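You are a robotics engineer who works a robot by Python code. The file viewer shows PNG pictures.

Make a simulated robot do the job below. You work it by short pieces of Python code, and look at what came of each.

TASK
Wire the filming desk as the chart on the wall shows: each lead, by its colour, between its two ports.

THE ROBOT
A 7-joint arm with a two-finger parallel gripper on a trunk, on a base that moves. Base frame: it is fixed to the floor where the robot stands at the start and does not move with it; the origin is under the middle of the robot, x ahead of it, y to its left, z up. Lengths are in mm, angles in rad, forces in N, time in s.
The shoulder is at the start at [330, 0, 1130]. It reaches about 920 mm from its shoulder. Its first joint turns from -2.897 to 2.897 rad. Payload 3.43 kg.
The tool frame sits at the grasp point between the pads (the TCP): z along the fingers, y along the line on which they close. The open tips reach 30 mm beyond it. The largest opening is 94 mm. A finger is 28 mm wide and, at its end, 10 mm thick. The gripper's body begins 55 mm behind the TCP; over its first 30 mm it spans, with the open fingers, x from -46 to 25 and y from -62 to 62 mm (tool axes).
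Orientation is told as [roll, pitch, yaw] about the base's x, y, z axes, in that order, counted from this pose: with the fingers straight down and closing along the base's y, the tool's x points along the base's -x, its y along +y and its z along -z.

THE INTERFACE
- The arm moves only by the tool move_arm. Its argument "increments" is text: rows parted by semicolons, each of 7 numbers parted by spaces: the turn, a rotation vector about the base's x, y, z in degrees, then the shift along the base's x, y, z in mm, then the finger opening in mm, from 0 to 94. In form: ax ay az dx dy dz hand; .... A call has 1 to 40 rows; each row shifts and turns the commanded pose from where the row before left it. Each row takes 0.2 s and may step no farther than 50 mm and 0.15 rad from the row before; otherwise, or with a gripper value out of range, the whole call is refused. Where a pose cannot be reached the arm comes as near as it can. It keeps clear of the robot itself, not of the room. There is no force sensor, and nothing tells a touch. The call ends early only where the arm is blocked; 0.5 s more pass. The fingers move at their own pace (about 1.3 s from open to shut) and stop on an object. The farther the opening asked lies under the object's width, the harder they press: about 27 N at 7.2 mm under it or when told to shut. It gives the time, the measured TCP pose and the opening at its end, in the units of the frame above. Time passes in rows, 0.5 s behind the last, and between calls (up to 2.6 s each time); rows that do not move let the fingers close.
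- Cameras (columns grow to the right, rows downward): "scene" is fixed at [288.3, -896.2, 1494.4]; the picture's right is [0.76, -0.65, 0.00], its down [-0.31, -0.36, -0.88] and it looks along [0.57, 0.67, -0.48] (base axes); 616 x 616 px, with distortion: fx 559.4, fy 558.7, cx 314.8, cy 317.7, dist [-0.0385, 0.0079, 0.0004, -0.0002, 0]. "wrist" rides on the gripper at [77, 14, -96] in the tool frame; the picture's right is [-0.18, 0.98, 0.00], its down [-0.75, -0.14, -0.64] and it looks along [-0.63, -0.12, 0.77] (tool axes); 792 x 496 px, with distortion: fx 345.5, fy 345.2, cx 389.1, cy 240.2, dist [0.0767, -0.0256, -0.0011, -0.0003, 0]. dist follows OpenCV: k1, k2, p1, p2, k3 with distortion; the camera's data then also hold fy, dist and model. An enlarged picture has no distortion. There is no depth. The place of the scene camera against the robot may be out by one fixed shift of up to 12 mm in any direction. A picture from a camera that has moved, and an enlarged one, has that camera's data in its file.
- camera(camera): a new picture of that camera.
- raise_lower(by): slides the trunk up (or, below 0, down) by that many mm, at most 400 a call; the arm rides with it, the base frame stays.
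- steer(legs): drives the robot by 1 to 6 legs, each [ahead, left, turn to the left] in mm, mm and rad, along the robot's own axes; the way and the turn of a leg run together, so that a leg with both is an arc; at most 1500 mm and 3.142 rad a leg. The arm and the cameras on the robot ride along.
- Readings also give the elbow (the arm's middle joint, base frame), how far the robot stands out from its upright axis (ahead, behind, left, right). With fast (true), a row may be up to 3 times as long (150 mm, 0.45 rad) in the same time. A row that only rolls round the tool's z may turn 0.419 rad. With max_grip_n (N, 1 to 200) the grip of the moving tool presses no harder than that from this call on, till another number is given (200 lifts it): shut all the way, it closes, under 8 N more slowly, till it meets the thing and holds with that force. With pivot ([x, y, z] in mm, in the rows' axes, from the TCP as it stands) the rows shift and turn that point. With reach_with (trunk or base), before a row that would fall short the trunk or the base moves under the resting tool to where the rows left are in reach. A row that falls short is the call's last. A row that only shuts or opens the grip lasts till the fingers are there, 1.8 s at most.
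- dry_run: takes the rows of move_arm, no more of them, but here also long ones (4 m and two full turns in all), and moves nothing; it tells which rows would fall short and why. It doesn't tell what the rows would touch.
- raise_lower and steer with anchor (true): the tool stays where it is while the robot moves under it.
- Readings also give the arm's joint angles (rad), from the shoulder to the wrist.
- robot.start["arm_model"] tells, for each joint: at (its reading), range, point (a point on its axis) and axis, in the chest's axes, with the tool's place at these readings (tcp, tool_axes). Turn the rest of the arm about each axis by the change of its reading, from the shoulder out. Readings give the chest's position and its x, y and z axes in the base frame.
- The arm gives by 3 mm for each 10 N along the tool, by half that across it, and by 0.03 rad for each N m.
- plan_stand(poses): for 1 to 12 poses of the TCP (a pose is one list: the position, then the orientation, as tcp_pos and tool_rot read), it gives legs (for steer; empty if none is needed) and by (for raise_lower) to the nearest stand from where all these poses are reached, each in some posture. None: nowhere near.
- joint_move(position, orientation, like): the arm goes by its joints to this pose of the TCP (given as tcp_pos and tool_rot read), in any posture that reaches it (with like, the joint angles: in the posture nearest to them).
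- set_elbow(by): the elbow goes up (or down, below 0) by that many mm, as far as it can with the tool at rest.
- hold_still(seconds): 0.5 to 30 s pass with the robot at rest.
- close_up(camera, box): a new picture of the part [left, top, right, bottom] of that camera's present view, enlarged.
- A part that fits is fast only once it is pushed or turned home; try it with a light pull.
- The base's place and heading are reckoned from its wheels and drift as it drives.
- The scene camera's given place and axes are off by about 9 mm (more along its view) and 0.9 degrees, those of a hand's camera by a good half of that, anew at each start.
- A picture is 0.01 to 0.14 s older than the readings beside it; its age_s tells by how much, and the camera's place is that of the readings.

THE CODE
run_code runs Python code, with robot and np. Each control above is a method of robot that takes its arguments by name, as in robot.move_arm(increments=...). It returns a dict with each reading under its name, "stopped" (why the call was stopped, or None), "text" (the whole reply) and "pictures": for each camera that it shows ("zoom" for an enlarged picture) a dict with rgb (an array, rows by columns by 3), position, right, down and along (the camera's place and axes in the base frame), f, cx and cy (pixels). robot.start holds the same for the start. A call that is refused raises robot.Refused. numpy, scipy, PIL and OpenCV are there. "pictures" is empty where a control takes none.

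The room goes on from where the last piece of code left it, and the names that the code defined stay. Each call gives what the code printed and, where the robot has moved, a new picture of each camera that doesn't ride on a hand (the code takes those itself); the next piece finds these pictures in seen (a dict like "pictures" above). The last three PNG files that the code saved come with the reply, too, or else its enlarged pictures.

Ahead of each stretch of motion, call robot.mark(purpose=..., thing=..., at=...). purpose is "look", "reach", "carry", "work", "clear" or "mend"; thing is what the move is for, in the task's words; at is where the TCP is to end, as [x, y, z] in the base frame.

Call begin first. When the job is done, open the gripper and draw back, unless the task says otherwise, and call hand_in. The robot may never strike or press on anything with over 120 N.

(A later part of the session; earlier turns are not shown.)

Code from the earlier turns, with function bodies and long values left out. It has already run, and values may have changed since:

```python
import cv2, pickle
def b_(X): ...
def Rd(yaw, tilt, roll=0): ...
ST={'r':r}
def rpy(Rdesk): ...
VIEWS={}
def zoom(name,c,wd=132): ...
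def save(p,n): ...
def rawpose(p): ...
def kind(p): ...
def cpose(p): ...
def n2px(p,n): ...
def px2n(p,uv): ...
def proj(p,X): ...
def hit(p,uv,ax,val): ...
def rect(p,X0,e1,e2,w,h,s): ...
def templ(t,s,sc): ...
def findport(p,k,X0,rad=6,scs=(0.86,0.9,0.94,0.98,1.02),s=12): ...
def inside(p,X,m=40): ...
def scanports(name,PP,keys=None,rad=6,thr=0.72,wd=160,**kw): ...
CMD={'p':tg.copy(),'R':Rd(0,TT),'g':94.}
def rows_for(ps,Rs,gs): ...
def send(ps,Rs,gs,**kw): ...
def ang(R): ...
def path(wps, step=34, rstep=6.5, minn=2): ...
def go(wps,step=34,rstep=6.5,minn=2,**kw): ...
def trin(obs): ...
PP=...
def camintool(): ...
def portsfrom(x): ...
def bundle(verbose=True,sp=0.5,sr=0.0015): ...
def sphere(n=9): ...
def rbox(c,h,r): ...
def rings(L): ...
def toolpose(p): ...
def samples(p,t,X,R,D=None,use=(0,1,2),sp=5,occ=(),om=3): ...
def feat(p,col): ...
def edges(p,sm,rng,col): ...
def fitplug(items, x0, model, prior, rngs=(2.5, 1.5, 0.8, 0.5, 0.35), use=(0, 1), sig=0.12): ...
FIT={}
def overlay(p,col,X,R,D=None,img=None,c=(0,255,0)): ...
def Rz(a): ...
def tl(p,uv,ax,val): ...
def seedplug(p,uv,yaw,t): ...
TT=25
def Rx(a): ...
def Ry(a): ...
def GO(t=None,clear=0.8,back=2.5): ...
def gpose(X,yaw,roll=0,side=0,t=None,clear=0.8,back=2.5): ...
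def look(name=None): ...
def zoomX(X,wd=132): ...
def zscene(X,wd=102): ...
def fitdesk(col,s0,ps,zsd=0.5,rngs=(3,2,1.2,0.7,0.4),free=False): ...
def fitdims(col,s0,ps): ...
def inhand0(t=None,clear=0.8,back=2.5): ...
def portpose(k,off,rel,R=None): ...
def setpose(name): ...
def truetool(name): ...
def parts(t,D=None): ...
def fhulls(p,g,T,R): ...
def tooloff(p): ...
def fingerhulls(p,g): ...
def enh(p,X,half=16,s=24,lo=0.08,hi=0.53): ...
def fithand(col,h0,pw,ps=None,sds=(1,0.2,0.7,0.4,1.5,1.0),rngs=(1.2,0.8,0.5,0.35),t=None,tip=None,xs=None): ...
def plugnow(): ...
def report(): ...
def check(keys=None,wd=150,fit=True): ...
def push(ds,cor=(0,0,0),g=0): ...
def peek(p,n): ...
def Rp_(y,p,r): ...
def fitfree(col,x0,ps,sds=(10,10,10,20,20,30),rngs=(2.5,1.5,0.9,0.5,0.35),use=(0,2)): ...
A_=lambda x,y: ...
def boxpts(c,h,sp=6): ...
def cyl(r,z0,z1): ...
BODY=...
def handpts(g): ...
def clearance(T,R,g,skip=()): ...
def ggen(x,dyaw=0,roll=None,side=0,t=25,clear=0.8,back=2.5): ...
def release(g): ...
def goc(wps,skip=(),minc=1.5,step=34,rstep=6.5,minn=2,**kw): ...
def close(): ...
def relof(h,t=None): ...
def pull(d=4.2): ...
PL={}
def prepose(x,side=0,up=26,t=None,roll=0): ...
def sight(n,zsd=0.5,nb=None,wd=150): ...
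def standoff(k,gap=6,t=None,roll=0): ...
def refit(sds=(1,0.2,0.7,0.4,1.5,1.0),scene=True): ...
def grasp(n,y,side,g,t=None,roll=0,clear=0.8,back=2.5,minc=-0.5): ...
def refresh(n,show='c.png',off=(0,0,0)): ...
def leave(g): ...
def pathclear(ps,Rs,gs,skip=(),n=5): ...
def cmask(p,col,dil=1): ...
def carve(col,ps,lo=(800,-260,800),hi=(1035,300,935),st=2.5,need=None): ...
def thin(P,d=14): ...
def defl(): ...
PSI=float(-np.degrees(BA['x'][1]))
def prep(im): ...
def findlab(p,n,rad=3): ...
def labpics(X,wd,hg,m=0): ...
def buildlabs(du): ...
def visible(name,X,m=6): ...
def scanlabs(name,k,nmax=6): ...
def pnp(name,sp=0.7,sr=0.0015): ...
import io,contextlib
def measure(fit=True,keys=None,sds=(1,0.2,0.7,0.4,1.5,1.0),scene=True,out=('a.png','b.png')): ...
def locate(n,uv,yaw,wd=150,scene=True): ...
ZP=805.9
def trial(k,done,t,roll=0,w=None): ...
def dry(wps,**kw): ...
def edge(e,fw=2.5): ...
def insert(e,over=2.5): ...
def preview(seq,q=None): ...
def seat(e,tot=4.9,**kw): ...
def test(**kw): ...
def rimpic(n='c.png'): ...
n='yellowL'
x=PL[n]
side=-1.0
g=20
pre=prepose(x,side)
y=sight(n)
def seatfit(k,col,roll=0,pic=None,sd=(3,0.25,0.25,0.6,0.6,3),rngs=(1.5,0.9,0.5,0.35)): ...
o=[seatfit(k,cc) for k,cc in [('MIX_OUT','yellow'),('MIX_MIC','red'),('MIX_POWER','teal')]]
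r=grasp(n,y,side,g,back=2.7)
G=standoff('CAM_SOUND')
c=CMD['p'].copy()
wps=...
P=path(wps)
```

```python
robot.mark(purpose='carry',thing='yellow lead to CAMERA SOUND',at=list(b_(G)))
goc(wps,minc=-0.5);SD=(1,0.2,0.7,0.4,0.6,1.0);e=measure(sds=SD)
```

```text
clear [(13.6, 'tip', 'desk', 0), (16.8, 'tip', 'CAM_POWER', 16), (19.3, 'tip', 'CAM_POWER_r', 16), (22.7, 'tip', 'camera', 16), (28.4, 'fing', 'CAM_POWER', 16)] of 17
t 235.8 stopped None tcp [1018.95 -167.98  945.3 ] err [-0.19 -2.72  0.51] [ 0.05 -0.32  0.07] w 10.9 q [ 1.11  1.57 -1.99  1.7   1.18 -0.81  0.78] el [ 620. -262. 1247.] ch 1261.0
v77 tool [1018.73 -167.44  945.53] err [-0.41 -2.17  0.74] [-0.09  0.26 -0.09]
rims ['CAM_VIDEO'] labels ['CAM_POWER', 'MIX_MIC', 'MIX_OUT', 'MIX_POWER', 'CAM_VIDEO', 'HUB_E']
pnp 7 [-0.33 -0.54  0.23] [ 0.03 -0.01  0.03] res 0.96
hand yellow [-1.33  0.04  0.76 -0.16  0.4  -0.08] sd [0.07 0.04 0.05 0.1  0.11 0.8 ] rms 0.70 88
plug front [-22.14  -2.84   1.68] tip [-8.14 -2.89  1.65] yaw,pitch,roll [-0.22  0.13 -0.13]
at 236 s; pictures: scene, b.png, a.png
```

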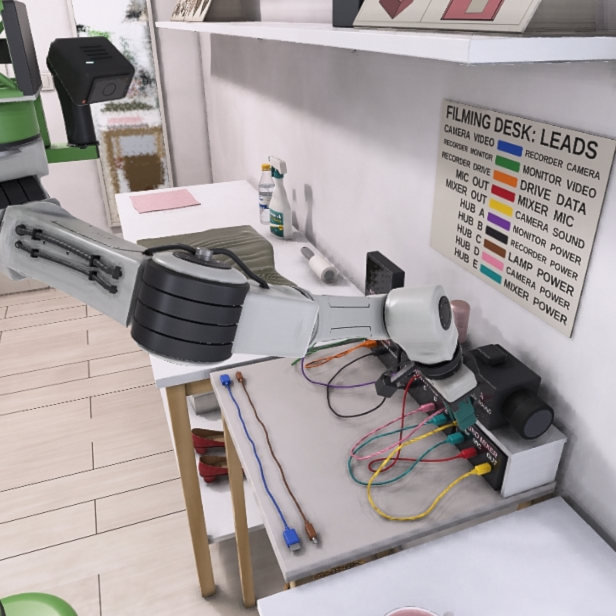

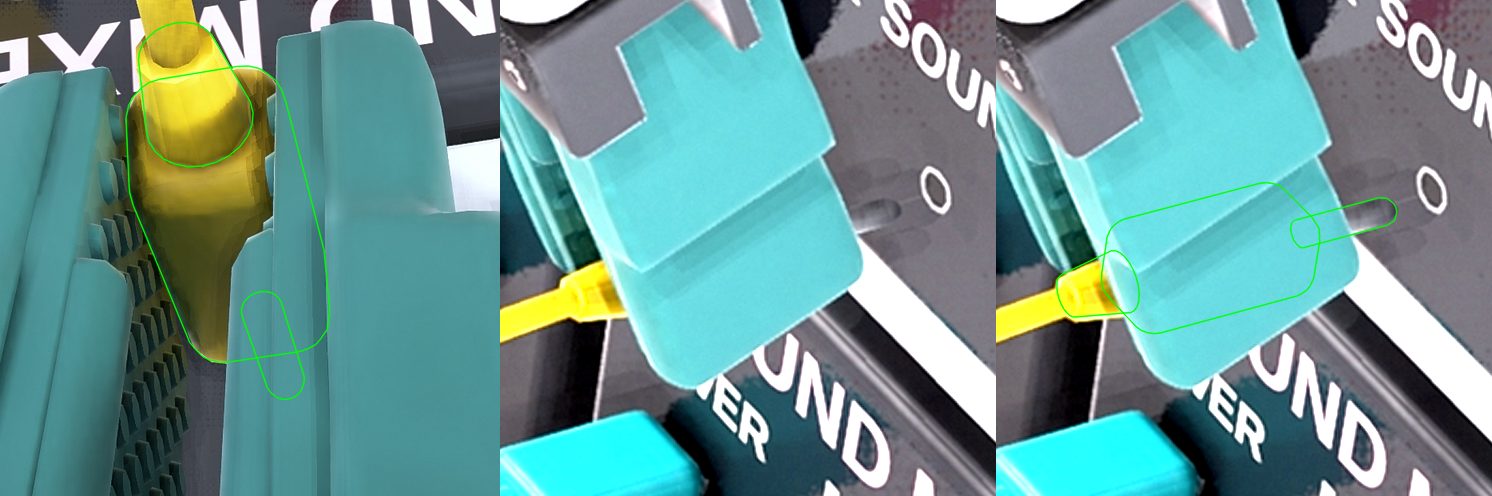

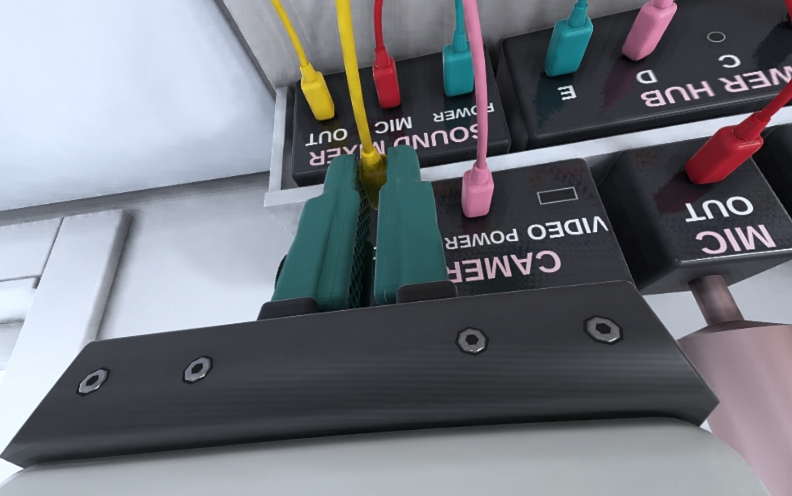

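```python
e=edge(e,4.2)
```

```text
t 236.5 stopped None tcp [1021.7  -165.85  942.4 ] err [-1.62 -3.49 -0.73] [-0.05 -0.15  0.08] w 10.9 q [ 1.1   1.58 -2.    1.69  1.19 -0.8   0.79] el [ 626. -262. 1252.] ch 1256.6
v78 tool [1021.54 -164.9   941.56] err [-1.78 -2.54 -1.58] [ 0.03  0.23 -0.04]
rims ['CAM_VIDEO'] labels ['CAM_POWER', 'MIX_MIC', 'MIX_OUT', 'CAM_VIDEO', 'HUB_E', 'MIC_OUT']
pnp 7 [ 0.28 -0.81  0.82] [ 0.04 -0.1   0.  ] res 1.17
hand yellow [-1.44  0.06  0.89 -0.2   0.37 -0.26] sd [0.07 0.05 0.05 0.1  0.12 0.79] rms 0.70 87
plug front [-18.72  -0.55  -1.41] tip [-4.72 -0.59 -1.42] yaw,pitch,roll [-0.17  0.05 -0.25]
at 236 s; pictures: scene, b.png, a.png
```

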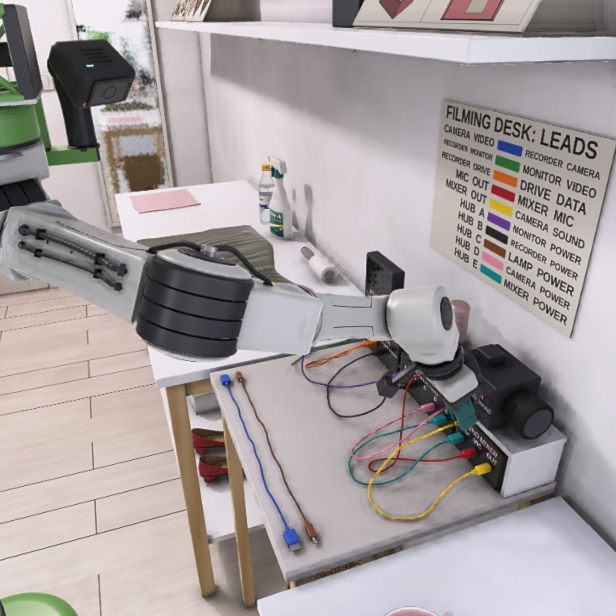

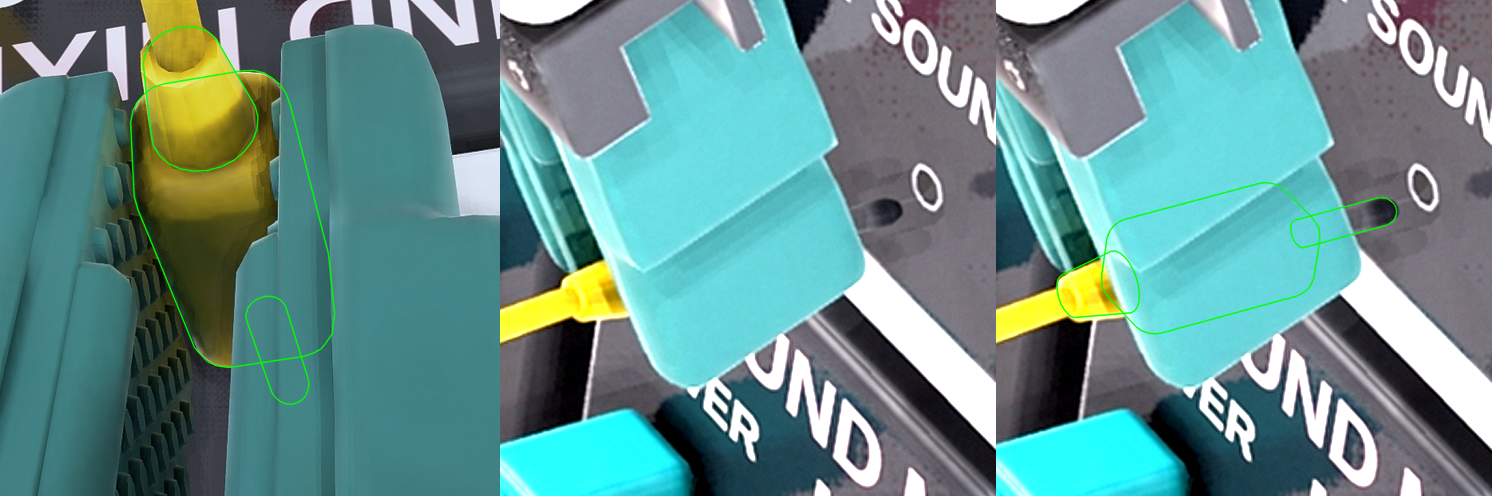

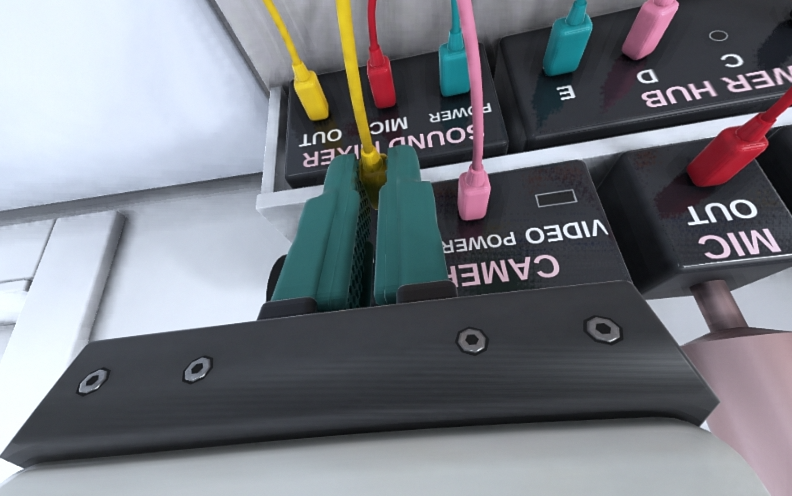

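```python
e=edge(e,2.3)
if np.abs(e[1][1:]).max()<1.2: e=seat(e,tot=5.8,sds=SD)
```

```text
t 237.1 stopped None tcp [1024.96 -164.28  943.9 ] err [-0.65 -2.52 -0.65] [-0.05 -0.15  0.08] w 10.9 q [ 1.09  1.58 -2.    1.68  1.2  -0.8   0.78] el [ 628. -258. 1248.] ch 1256.6
v79 tool [1025.48 -164.65  944.71] err [-0.13 -2.89  0.16] [ 0.    0.36 -0.03]
rims ['CAM_VIDEO'] labels ['CAM_POWER', 'MIX_MIC', 'MIX_OUT', 'CAM_VIDEO', 'HUB_E', 'MIC_OUT']
pnp 7 [-1.59  0.15 -0.49] [0.03 0.03 0.03] res 2.27
hand yellow [-1.45  0.08  0.93 -0.16  0.29 -0.41] sd [0.07 0.04 0.05 0.1  0.12 0.78] rms 0.74 86
plug front [-16.75   0.69   0.25] tip [-2.75  0.66  0.26] yaw,pitch,roll [-0.13 -0.04 -0.41]
t 239.1 stopped None tcp [1041.81 -163.96  944.2 ] err [-4.59 -1.71 -0.09] [ 0.1   0.65 -0.07] w 10.9 q [ 1.04  1.58 -1.98  1.6   1.26 -0.81  0.72] el [ 647. -247. 1246.] ch 1258.1
v80 tool [1041.83 -164.51  945.53] err [-4.57 -2.26  1.24] [ 0.01 -0.56 -0.02]
rims ['CAM_VIDEO'] labels ['CAM_POWER', 'MIX_MIC', 'MIX_OUT', 'CAM_VIDEO', 'HUB_E', 'HUB_D']
pnp 7 [-0.87 -0.36 -0.85] [ 0.06 -0.02 -0.06] res 1.28
hand yellow [-1.72  0.12  0.99  0.02  0.15 -0.72] sd [0.06 0.06 0.08 0.13 0.16 0.85] rms 0.72 84
plug front [-0.35  0.09  0.46] tip [13.64  0.08  0.29] yaw,pitch,roll [-0.03  0.69 -0.68]
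deflection 5.5 with standoff grip [-0.08  0.04  0.39]
t 239.7 stopped None tcp [1041.37 -163.9   943.7 ] err [ 1.63 -1.6  -0.59] [ 0.11 -0.15 -0.02] w 10.9 q [ 1.05  1.57 -1.98  1.61  1.23 -0.81  0.74] el [ 638. -252. 1242.] ch 1257.9
v81 tool [1040.89 -166.39  944.91] err [ 1.15 -4.09  0.61] [-0.01  0.24 -0.12]
rims ['CAM_VIDEO'] labels ['CAM_POWER', 'MIX_MIC', 'MIX_OUT', 'CAM_VIDEO', 'HUB_E', 'HUB_D']
pnp 7 [-0.31  1.4  -0.49] [ 0.09  0.05 -0.01] res 2.00
hand yellow [-1.57  0.15  0.99  0.06  0.16 -0.24] sd [0.07 0.05 0.07 0.11 0.15 0.82] rms 0.69 84
plug front [-0.28  0.1   0.39] tip [13.72  0.11  0.4 ] yaw,pitch,roll [ 0.04 -0.03 -0.27]
deflection -0.8
HELD CAM_SOUND
at 240 s; pictures: scene, a.png, b.png, c.png
```

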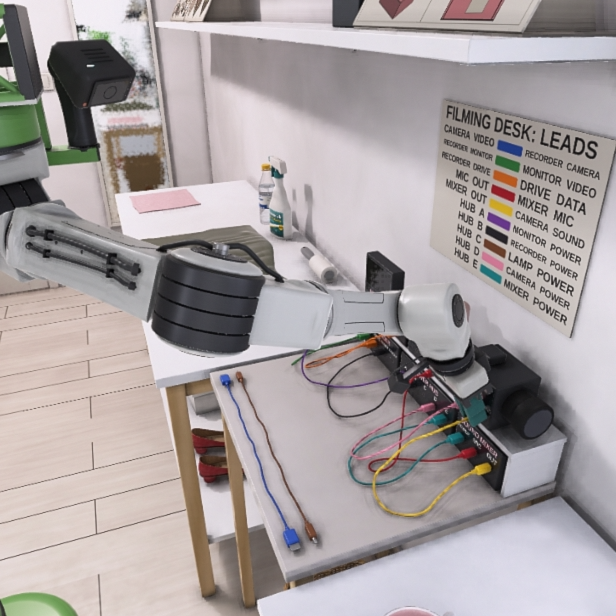

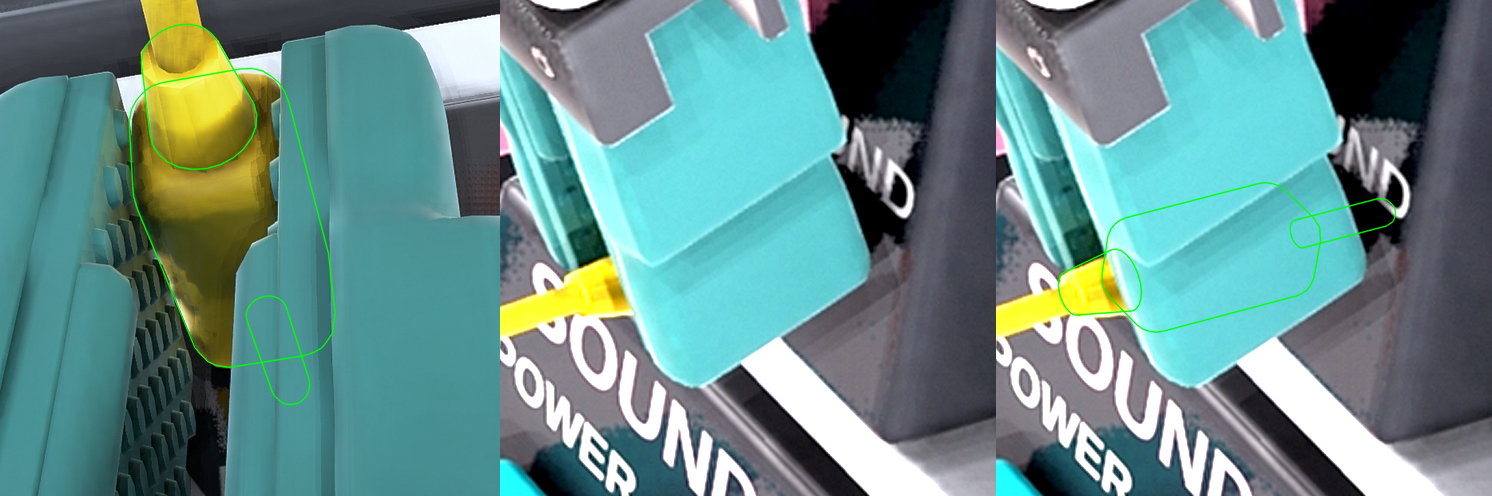

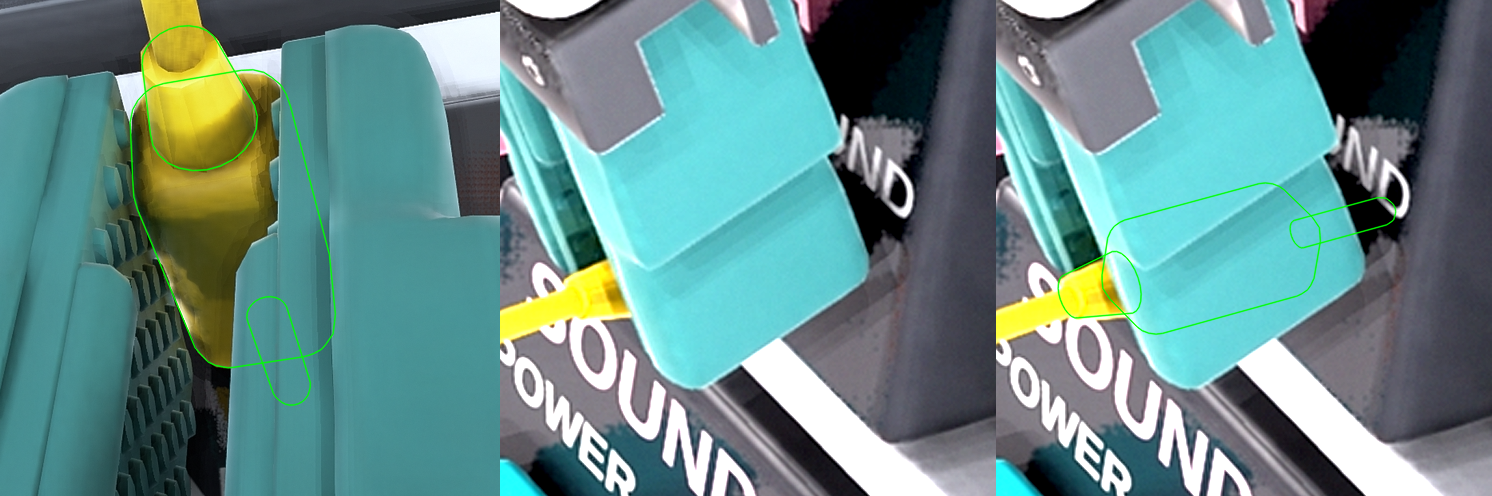

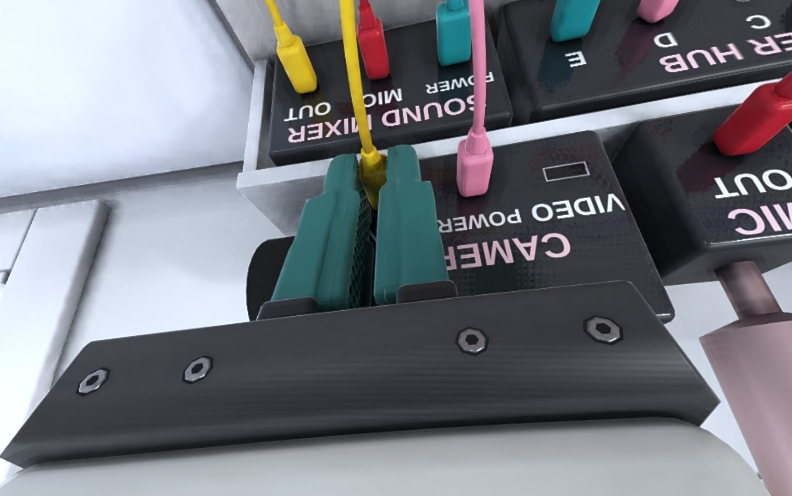

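```python
def seat2(k,col,roll=0,wd=110,sd=(3,0.4,0.4,0.7,0.7,4),rngs=(1.5,0.9,0.5,0.35),scene=True):
    Xc=PP[k]+[-14,0,0];pz=zoomX(Xc,wd);pz['pose']=VIEWS[ST['v']]['full']['pose'];ps=[pz]+([zscene(Xc)] if scene else [])
    with contextlib.redirect_stdout(io.StringIO()): x,ims=fitfree(col,np.r_[PP[k],PSI,0,roll],ps,sds=sd,rngs=rngs)
    d=Rz(PSI).T@(x[:3]-PP[k]);print(k,col,'offset',d,'ang',x[3:]-[PSI,0,0],'sd',FIT['sd'][:3],'rms %.2f'%FIT['rms'],FIT['n'])
    return d,np.vstack([pz['rgb'][:,196:596],ims[0][:,196:596]])
o=[seat2(k,cc,scene=s) for k,cc,s in [('MIX_OUT','yellow',True),('MIX_MIC','red',True),('MIX_POWER','teal',True),('CAM_POWER','pink',False)]]
save(np.hstack([i[1] for i in o]),'c.png')
T1,R1=tooloff(VIEWS[ST['v']]['full']);print(clearance(T1,R1,10.9,skip=('CAM_SOUND',))[:4])
```

```text
MIX_OUT yellow offset [ 0.38  0.   -0.06] ang [-0.26 -0.8  -1.22] sd [0.03 0.02 0.04] rms 0.47 228
MIX_MIC red offset [-0.07  0.04  0.02] ang [ 0.02 -0.39  1.57] sd [0.03 0.02 0.04] rms 0.46 222
MIX_POWER teal offset [ 0.16 -0.26  0.  ] ang [ 0.14 -0.45 -0.01] sd [0.04 0.03 0.06] rms 0.50 203
CAM_POWER pink offset [0.24 0.02 0.12] ang [-0.44 -0.41 -0.59] sd [0.32 0.05 0.16] rms 0.37 93
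[(1.3, 'tip', 'camera'), (11.4, 'fing', 'camera'), (16.7, 'tip', 'CAM_POWER'), (19.2, 'tip', 'CAM_POWER_r')]
at 240 s; pictures: c.png
```

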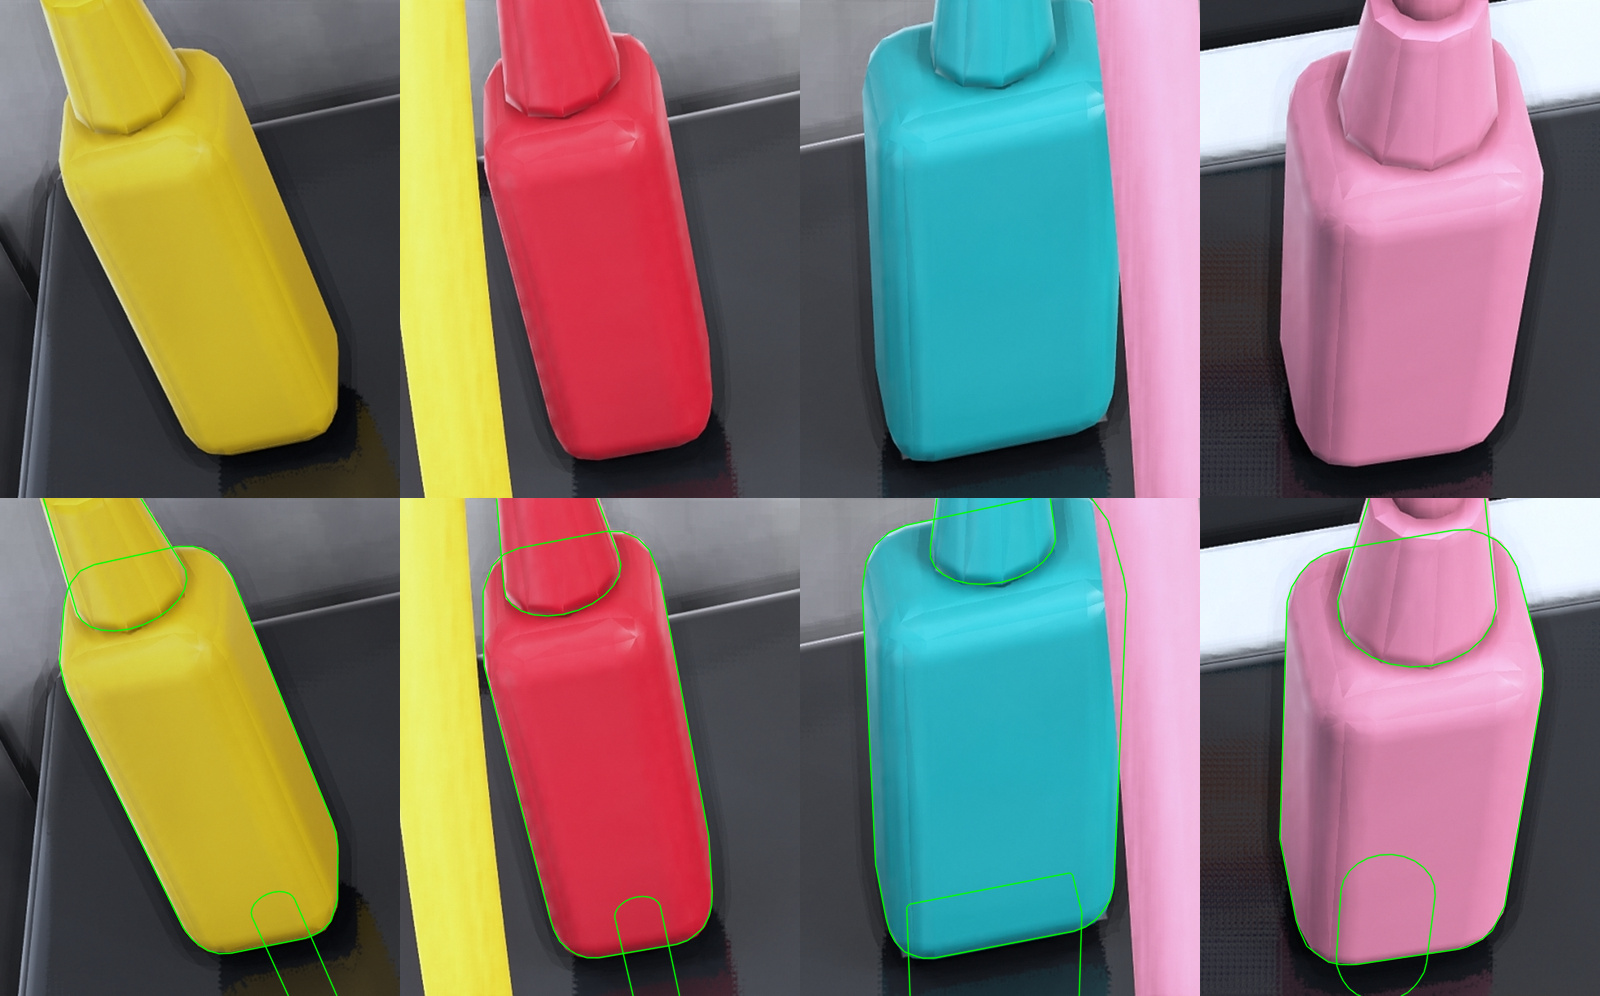

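```python
SEAT={'MIX_OUT':[0.24,0.38],'MIX_MIC':[-0.23,-0.07],'MIX_POWER':[0.15,0.16],'CAM_POWER':[0.24]}
for k,w in [('HUB_C',11),('LAMP_POWER',11),('REC_CAM',18),('CAM_VIDEO',18)]:
    for t in (25,30,35):
        rel=relof(np.array([0.2,0.2,0.2,0.4,0,0]),t);R=Rd(PSI,t);T=portpose(k,0,rel,R)
        print(k,t,T.round(1),clearance(T,R,w)[:4],clearance(T,R,w+9)[:2])
c=CMD['p'].copy();n='brownR';x=refresh(n);print(x);side=1.2;g=20
pre=prepose(x,side);print(pre)
wps=[(c+[-11,0,24],(PSI,TT),g),(np.array([975,-172,985.]),(-12,TT),g),(np.array([865,-178,965.]),(-52,TT),g),(np.array([780,-170,908.]),(-84,TT),g),(pre,(x[2],TT),g)]
P=path(wps,step=38);print(preview(list(zip(P[0],P[1])))[[0,4,8,12,-1]]);pathclear(*P,skip=('CAM_SOUND',))
dry(wps+[(gpose((x[0],x[1],ZP),x[2],0,side),(x[2],TT),g)],step=38)
```

```text
HUB_C 25 [1037.8    7.9  865.8] [(2.6, 'tip', 'rack'), (3.2, 'rail', 'MIC_OUT_r'), (3.9, 'rail', 'MIC_OUT'), (9.5, 'motor', 'lamp')] [(2.6, 'tip', 'rack'), (3.2, 'rail', 'MIC_OUT_r')]
HUB_C 30 [1036.     7.9  865.7] [(2.6, 'tip', 'rack'), (5.5, 'rail', 'MIC_OUT_r'), (9.8, 'rail', 'MIC_OUT'), (13.9, 'motor', 'MIC_OUT')] [(2.6, 'tip', 'rack'), (5.5, 'rail', 'MIC_OUT_r')]
HUB_C 35 [1034.4    7.9  865.3] [(2.6, 'tip', 'rack'), (9.6, 'rail', 'MIC_OUT_r'), (16.0, 'motor', 'MIC_OUT'), (16.3, 'rail', 'MIC_OUT')] [(2.6, 'tip', 'rack'), (9.6, 'rail', 'MIC_OUT_r')]
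LAMP_POWER 25 [1037.3   47.   944.8] [(2.7, 'tip', 'lamp'), (9.6, 'motor', 'lamp'), (12.8, 'fing', 'lamp'), (27.9, 'tip', 'rack')] [(2.7, 'tip', 'lamp'), (9.6, 'motor', 'lamp')]
LAMP_POWER 30 [1035.6   46.9  944.7] [(2.7, 'tip', 'lamp'), (14.9, 'fing', 'lamp'), (17.5, 'motor', 'lamp'), (28.8, 'tip', 'rack')] [(2.7, 'tip', 'lamp'), (14.9, 'fing', 'lamp')]
LAMP_POWER 35 [1034.    46.9  944.3] [(2.7, 'tip', 'lamp'), (17.0, 'fing', 'lamp'), (25.2, 'motor', 'lamp'), (29.2, 'tip', 'rack')] [(2.7, 'tip', 'lamp'), (17.0, 'fing', 'lamp')]
REC_CAM 25 [1036.6  140.   865.7] [(0.2, 'fing', 'DRIVE_DATA_r'), (2.6, 'tip', 'rack'), (3.2, 'rail', 'DRIVE_DATA_r'), (4.0, 'rail', 'DRIVE_DATA')] [(0.2, 'fing', 'DRIVE_DATA_r'), (2.6, 'tip', 'rack')]
REC_CAM 30 [1034.8  139.9  865.6] [(2.6, 'tip', 'rack'), (5.5, 'fing', 'DRIVE_DATA_r'), (5.5, 'motor', 'DRIVE_DATA_r'), (5.6, 'rail', 'DRIVE_DATA_r')] [(2.6, 'tip', 'rack'), (5.5, 'fing', 'DRIVE_DATA_r')]
REC_CAM 35 [1033.3  139.9  865.2] [(2.6, 'tip', 'rack'), (8.4, 'motor', 'DRIVE_DATA_r'), (9.7, 'rail', 'DRIVE_DATA_r'), (10.4, 'fing', 'DRIVE_DATA_r')] [(2.6, 'tip', 'rack'), (8.4, 'motor', 'DRIVE_DATA_r')]
CAM_VIDEO 25 [1038.5  -89.   944.8] [(2.7, 'tip', 'camera'), (12.1, 'tip', 'mic'), (12.8, 'fing', 'camera'), (12.8, 'tip', 'CAM_POWER')] [(2.7, 'tip', 'camera'), (7.8, 'tip', 'mic')]
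CAM_VIDEO 30 [1036.7  -89.   944.7] [(2.7, 'tip', 'camera'), (12.1, 'tip', 'mic'), (12.8, 'tip', 'CAM_POWER'), (14.9, 'fing', 'camera')] [(2.7, 'tip', 'camera'), (7.8, 'tip', 'mic')]
CAM_VIDEO 35 [1035.2  -89.1  944.3] [(2.7, 'tip', 'camera'), (12.1, 'tip', 'mic'), (12.8, 'tip', 'CAM_POWER'), (15.3, 'tip', 'CAM_POWER_r')] [(2.7, 'tip', 'camera'), (7.8, 'tip', 'mic')]
fit brown [ 758.88 -209.28  -89.86  805.89   -0.4     0.82] sd [0.04 0.09 0.12 0.05 0.23 0.26] rms 0.80 106
[ 758.88 -209.28  -89.86]
[ 759.99 -171.41  859.81]
[[ 1.07  1.6  -1.97  1.66  1.24 -0.83  0.75]
 [ 1.27  1.65 -1.97  2.02  1.   -1.03  1.35]
 [ 1.34  1.6  -2.    2.18  0.89 -1.31  1.86]
 [ 1.38  1.5  -2.05  2.28  0.86 -1.57  2.34]
 [ 1.42  1.35 -2.2   2.23  0.75 -1.62  2.59]]
clear [(7.0, 'tip', 'camera', 0), (13.8, 'tip', 'CAM_POWER', 0), (16.1, 'tip', 'CAM_POWER_r', 0), (17.1, 'fing', 'camera', 0), (27.1, 'tip', 'desk', 16)] of 17
every row is in reach
at 240 s; pictures: scene, c.png
```

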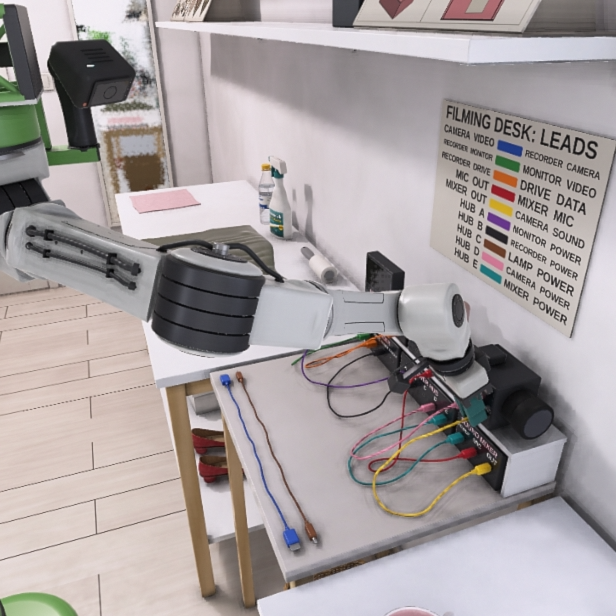

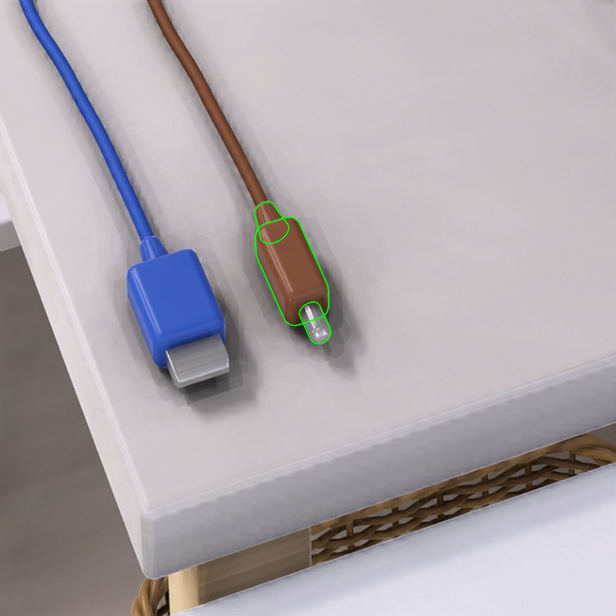

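```python
for k,P in BODY.items(): print(k,P.min(0),P.max(0),len(P))
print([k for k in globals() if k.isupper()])
red=np.array([PP['MIC_OUT']+[-33.5-s,-0.004*s*s,-0.003*s*s] for s in np.arange(0,70,3.)])
for t in (25,30,35):
  for roll in (0,-8,-12,-16):
    rel=relof(np.array([0.2,0.2,0.2,0.4,0,0]),t);R=Rd(PSI,t,roll);T=portpose('HUB_C',0,rel,R)
    d={n_k:np.linalg.norm((T+P@R.T)[:,None]-red[None],axis=2).min().round(1) for n_k,P in handpts(20).items()}
    print(t,roll,d,clearance(T,R,20)[:3])
```

```text
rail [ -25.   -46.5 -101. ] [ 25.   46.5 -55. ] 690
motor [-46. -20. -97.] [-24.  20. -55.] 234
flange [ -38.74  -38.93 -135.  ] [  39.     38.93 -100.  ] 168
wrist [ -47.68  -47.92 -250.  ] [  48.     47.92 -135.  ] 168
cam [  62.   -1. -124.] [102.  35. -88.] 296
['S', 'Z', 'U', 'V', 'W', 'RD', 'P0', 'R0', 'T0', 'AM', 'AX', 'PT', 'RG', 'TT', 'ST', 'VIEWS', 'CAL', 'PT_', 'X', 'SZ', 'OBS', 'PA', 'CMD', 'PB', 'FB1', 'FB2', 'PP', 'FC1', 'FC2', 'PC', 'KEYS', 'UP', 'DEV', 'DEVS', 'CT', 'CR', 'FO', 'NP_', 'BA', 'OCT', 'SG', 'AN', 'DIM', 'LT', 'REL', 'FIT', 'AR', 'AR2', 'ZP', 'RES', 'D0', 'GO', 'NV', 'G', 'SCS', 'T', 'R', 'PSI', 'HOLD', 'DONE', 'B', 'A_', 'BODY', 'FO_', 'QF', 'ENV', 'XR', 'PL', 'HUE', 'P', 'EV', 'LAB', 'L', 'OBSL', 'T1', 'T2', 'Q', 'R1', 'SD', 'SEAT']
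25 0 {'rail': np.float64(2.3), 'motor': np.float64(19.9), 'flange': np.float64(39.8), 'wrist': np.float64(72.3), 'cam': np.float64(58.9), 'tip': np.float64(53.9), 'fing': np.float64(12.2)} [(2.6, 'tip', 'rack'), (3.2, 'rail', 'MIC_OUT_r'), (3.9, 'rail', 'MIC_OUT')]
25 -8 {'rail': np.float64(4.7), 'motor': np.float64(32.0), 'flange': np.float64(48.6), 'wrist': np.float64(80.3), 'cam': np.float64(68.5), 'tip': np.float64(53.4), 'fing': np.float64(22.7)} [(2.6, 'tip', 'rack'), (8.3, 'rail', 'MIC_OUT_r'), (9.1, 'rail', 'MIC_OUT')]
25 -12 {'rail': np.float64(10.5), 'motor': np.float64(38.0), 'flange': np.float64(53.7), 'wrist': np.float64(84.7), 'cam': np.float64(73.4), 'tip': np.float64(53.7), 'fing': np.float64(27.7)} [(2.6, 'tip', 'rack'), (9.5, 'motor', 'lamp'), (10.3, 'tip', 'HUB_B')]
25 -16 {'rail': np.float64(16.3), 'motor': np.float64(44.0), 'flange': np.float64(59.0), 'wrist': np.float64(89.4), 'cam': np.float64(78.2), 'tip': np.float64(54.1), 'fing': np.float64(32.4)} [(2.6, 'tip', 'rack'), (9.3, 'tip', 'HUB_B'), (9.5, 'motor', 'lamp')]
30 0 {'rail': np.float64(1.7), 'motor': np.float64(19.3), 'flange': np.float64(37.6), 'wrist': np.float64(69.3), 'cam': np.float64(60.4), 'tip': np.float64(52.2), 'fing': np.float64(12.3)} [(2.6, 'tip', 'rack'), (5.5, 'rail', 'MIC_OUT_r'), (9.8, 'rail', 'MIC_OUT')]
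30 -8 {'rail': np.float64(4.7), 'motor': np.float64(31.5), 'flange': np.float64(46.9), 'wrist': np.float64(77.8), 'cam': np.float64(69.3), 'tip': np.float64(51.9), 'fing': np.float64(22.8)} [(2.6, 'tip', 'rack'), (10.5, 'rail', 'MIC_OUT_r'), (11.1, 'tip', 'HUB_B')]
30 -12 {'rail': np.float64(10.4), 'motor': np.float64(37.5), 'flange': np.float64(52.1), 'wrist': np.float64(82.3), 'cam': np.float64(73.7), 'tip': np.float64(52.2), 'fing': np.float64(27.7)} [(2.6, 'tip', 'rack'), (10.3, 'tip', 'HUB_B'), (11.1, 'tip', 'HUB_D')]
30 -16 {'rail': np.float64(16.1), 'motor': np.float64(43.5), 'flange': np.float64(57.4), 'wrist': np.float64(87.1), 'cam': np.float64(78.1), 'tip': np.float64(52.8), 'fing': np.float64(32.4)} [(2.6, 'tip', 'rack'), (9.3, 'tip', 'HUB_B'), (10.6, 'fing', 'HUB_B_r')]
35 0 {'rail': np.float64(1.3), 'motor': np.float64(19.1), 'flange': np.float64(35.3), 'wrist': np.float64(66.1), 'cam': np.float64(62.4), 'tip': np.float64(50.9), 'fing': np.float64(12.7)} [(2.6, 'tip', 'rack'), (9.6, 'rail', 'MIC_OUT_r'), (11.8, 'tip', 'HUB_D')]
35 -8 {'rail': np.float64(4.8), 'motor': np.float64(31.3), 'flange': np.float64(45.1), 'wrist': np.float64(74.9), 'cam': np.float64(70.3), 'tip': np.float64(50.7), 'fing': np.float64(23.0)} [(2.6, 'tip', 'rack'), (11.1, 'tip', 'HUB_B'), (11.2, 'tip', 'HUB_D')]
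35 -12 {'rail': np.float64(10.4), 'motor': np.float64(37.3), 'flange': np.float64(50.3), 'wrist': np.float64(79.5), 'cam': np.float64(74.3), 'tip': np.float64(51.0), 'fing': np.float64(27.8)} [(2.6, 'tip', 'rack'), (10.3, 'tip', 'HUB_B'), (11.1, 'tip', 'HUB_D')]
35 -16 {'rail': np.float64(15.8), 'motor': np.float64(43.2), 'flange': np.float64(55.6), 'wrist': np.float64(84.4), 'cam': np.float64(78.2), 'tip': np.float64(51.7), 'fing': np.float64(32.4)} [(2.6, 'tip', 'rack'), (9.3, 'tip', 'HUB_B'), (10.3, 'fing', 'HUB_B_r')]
at 240 s; pictures: none, as the robot has not moved
```

```python
tt=30;pre=prepose(x,side,t=tt)
wps=[(c+[-11,0,24],(PSI,TT),g),(np.array([975,-172,985.]),(-12,TT+1),g),(np.array([865,-178,965.]),(-52,TT+3),g),(np.array([780,-170,908.]),(-84,tt),g),(pre,(x[2],tt),g)]
dry(wps+[(gpose((x[0],x[1],ZP),x[2],0,side,tt),(x[2],tt),g)],step=38)
leave(g)
robot.mark(purpose='reach',thing='right plug of the brown lead',at=list(b_(pre)))
goc(wps,skip=('CAM_SOUND',),step=38);y=sight(n)
o=[seatfit(k,cc) for k,cc in [('CAM_SOUND','yellow'),('CAM_POWER','pink'),('MIC_OUT','red')]]
save(np.hstack([i[1] for i in o]),'c.png')
```

```text
every row is in reach
t 241.3 stopped None tcp [1040.01 -166.08  943.5 ] err [-0.73 -3.78 -0.79] [ 0.1   0.08 -0.02] w 20.1 q [ 1.05  1.57 -1.98  1.61  1.24 -0.81  0.73] el [ 639. -250. 1242.] ch 1258.1
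clear [(6.5, 'tip', 'camera', 0), (10.5, 'tip', 'CAM_POWER', 0), (12.8, 'tip', 'CAM_POWER_r', 0), (16.5, 'fing', 'camera', 0), (25.7, 'tip', 'lens', 0)] of 17
t 245.2 stopped None tcp [ 757.53 -170.46  859.8 ] err [-2.45 -0.8   0.12] [ 0.09  0.   -0.18] w 20.1 q [ 1.41  1.29 -2.21  2.22  0.67 -1.72  2.6 ] el [ 513. -282. 1134.] ch 1260.3
v82 tool [ 758.75 -171.32  858.34] err [-1.23 -1.67 -1.34] [-0.12 -0.1  -0.14]
fit brown [ 759.92 -209.71  -89.52  805.08   -0.28   -0.15] sd [0.04 0.29 0.11 0.19 0.24 0.25] rms 0.42 108
tool-relative; was [ 758.88 -209.28  -89.86]
CAM_SOUND yellow offset [0.39 0.04 0.05] ang [-0.22 -0.45 -0.92] rms 0.54 115
CAM_POWER pink offset [0.15 0.07 0.14] ang [-0.34 -0.61 -0.64] rms 0.67 112
MIC_OUT red offset [ 0.12 -0.05 -0.09] ang [ 0.55 -0.61 -1.91] rms 0.57 106
at 245 s; pictures: scene, a.png, b.png, c.png
```

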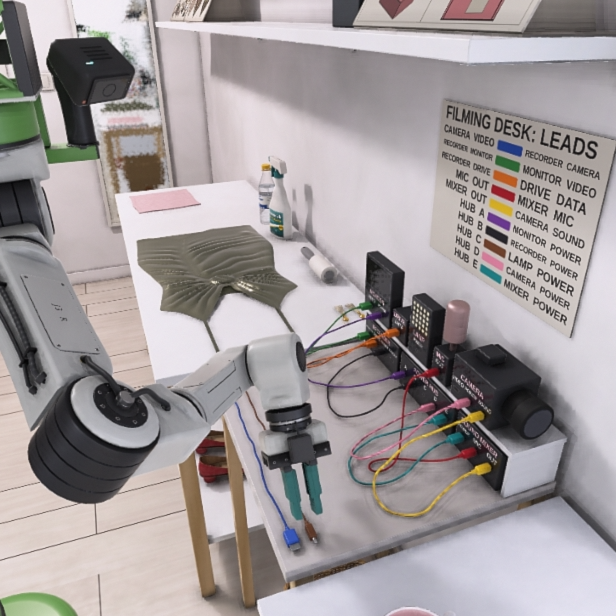

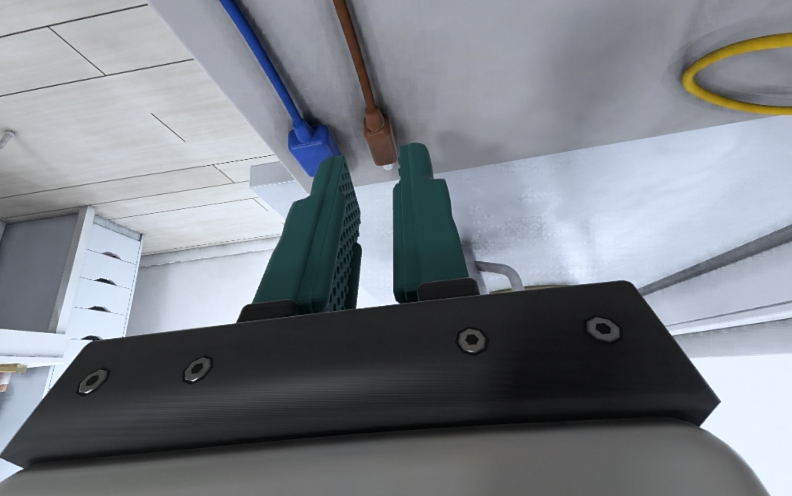

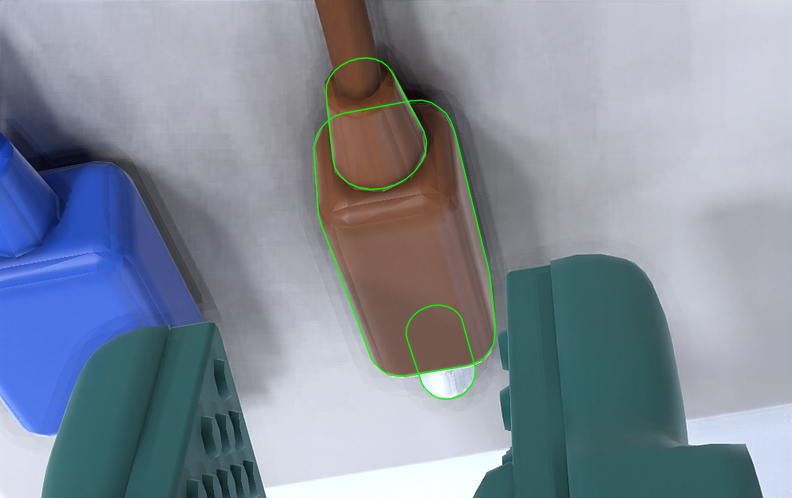

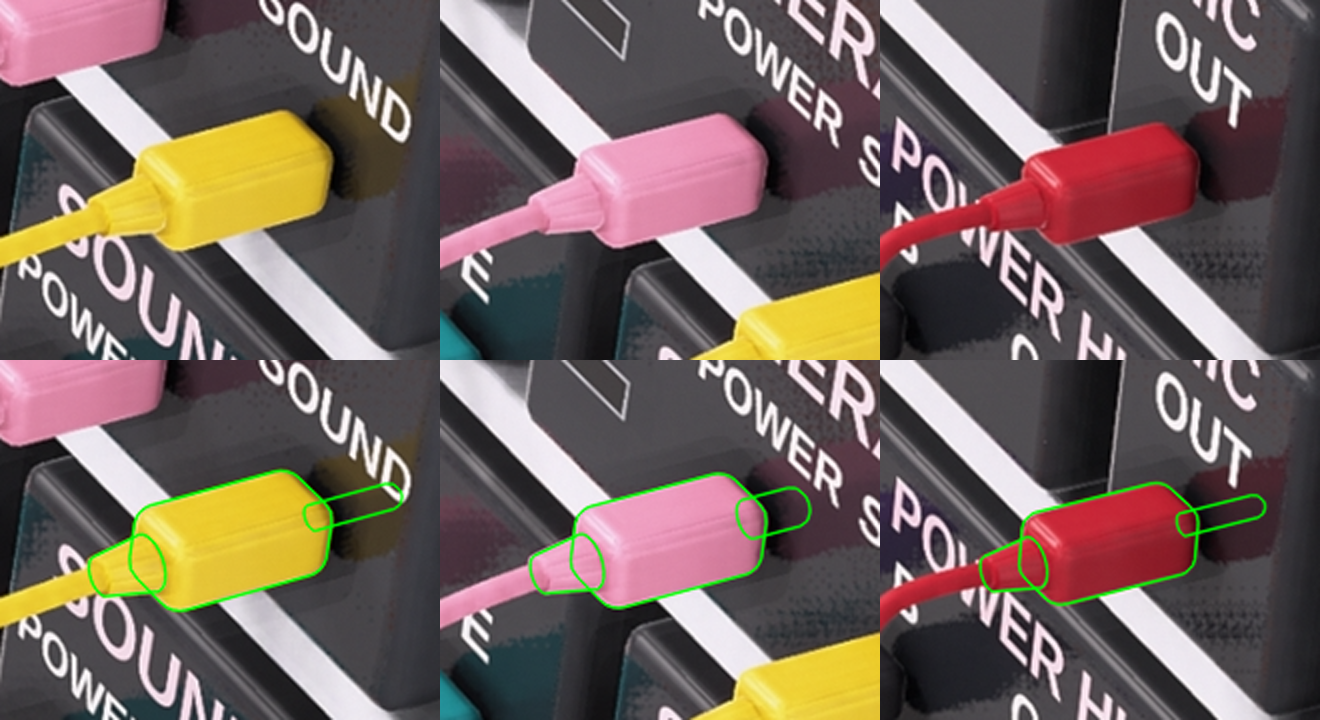

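```python
SEAT.update(CAM_SOUND=[0.39],CAM_POWER=[0.24,0.15],MIC_OUT=[0.12])
y[3]-=0.1;r=grasp(n,y,side,g,t=tt,back=2.7)
assert 10<r['gripper_width']<12
G=standoff('HUB_C');c=CMD['p'].copy();print(G)
wps=[(c+[5,2,28],(y[2]+2,tt),0),(np.array([815,-160,925.]),(-74,tt),0),(np.array([888,-88,962.]),(-47,tt),0),(np.array([950,4,932.]),(-15,tt),0),(np.array([992,15,880.]),(-1,tt),0),(G+[-9,2,1],(PSI,tt),0),(G+[0,1.5,0],(PSI,tt),0)]
P=path(wps);pathclear(*P);dry(wps);print(preview(list(zip(P[0],P[1])))[[0,5,10,-1]])
```

```text
clear [(1.5, 'tip', 'desk', 3), (24.1, 'fing', 'desk', 3), (59.7, 'cam', 'desk', 3), (64.9, 'tip', 'tableR', 3), (69.6, 'rail', 'desk', 3)] of 4
t 246.5 stopped None tcp [ 761.42 -180.01  832.6 ] err [-0.69 -1.79 -1.49] [-0.02 -0.05  0.2 ] w 20.1 q [ 1.4   1.28 -2.25  2.15  0.63 -1.66  2.58] el [ 513. -285. 1129.] ch 1258.9
t 247.3 stopped None tcp [ 762.03 -180.53  832.8 ] err [-0.08 -2.32 -1.29] [-0.02 -0.05  0.2 ] w 10.9 q [ 1.4   1.28 -2.25  2.15  0.63 -1.66  2.58] el [ 513. -285. 1129.] ch 1258.9
[1021.      7.79  865.66]
clear [(13.9, 'tip', 'desk', 0), (15.1, 'tip', 'HUB_B', 15), (17.4, 'tip', 'HUB_B_r', 15), (17.6, 'tip', 'rack', 16), (17.7, 'rail', 'MIC_OUT_r', 16)] of 17
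every row is in reach
[[ 1.4   1.29 -2.23  2.18  0.64 -1.68  2.58]
 [ 1.25  1.48 -2.04  2.27  0.77 -1.59  2.22]
 [ 1.04  1.51 -2.05  2.19  0.69 -1.34  1.86]
 [ 0.86  1.43 -2.15  1.76  0.68 -0.85  1.38]]
at 247 s; pictures: scene
```

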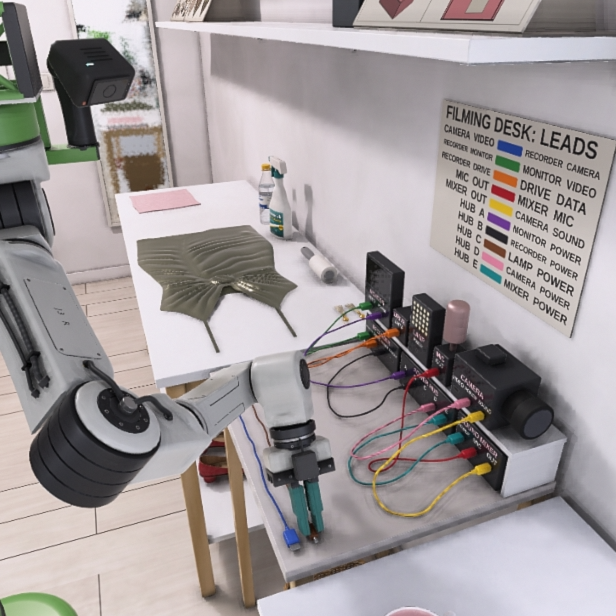

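```python
robot.mark(purpose='carry',thing='brown lead to HUB C',at=list(b_(G)))
goc(wps,minc=-0.5);e=measure(sds=SD)
```

```text
clear [(13.9, 'tip', 'desk', 0), (15.1, 'tip', 'HUB_B', 15), (17.4, 'tip', 'HUB_B_r', 15), (17.6, 'tip', 'rack', 16), (17.7, 'rail', 'MIC_OUT_r', 16)] of 17
t 251.2 stopped None tcp [1019.69    5.73  866.  ] err [-1.3  -3.56  0.34] [ 0.25 -0.08  0.14] w 10.9 q [ 0.86  1.43 -2.15  1.76  0.68 -0.83  1.38] el [ 684. -201. 1188.] ch 1262.1
v83 tool [1020.14    6.99  866.63] err [-0.86 -2.3   0.97] [ 0.04 -0.01  0.22]
rims ['REC_CAM'] labels ['HUB_B', 'HUB_E', 'HUB_A', 'MIX_POWER', 'REC_CAM', 'MIX_MIC']
pnp 7 [-0.45  0.18 -1.01] [-0.04  0.03  0.04] res 1.45
hand brown [-1.39 -0.04 -0.27 -0.21 -0.17  1.01] sd [0.06 0.06 0.06 0.13 0.14 0.77] rms 0.67 88
plug front [-17.94  -0.67  -0.59] tip [-8.94 -0.69 -0.57] yaw,pitch,roll [-0.13 -0.13  1.2 ]
at 251 s; pictures: scene, b.png, a.png
```

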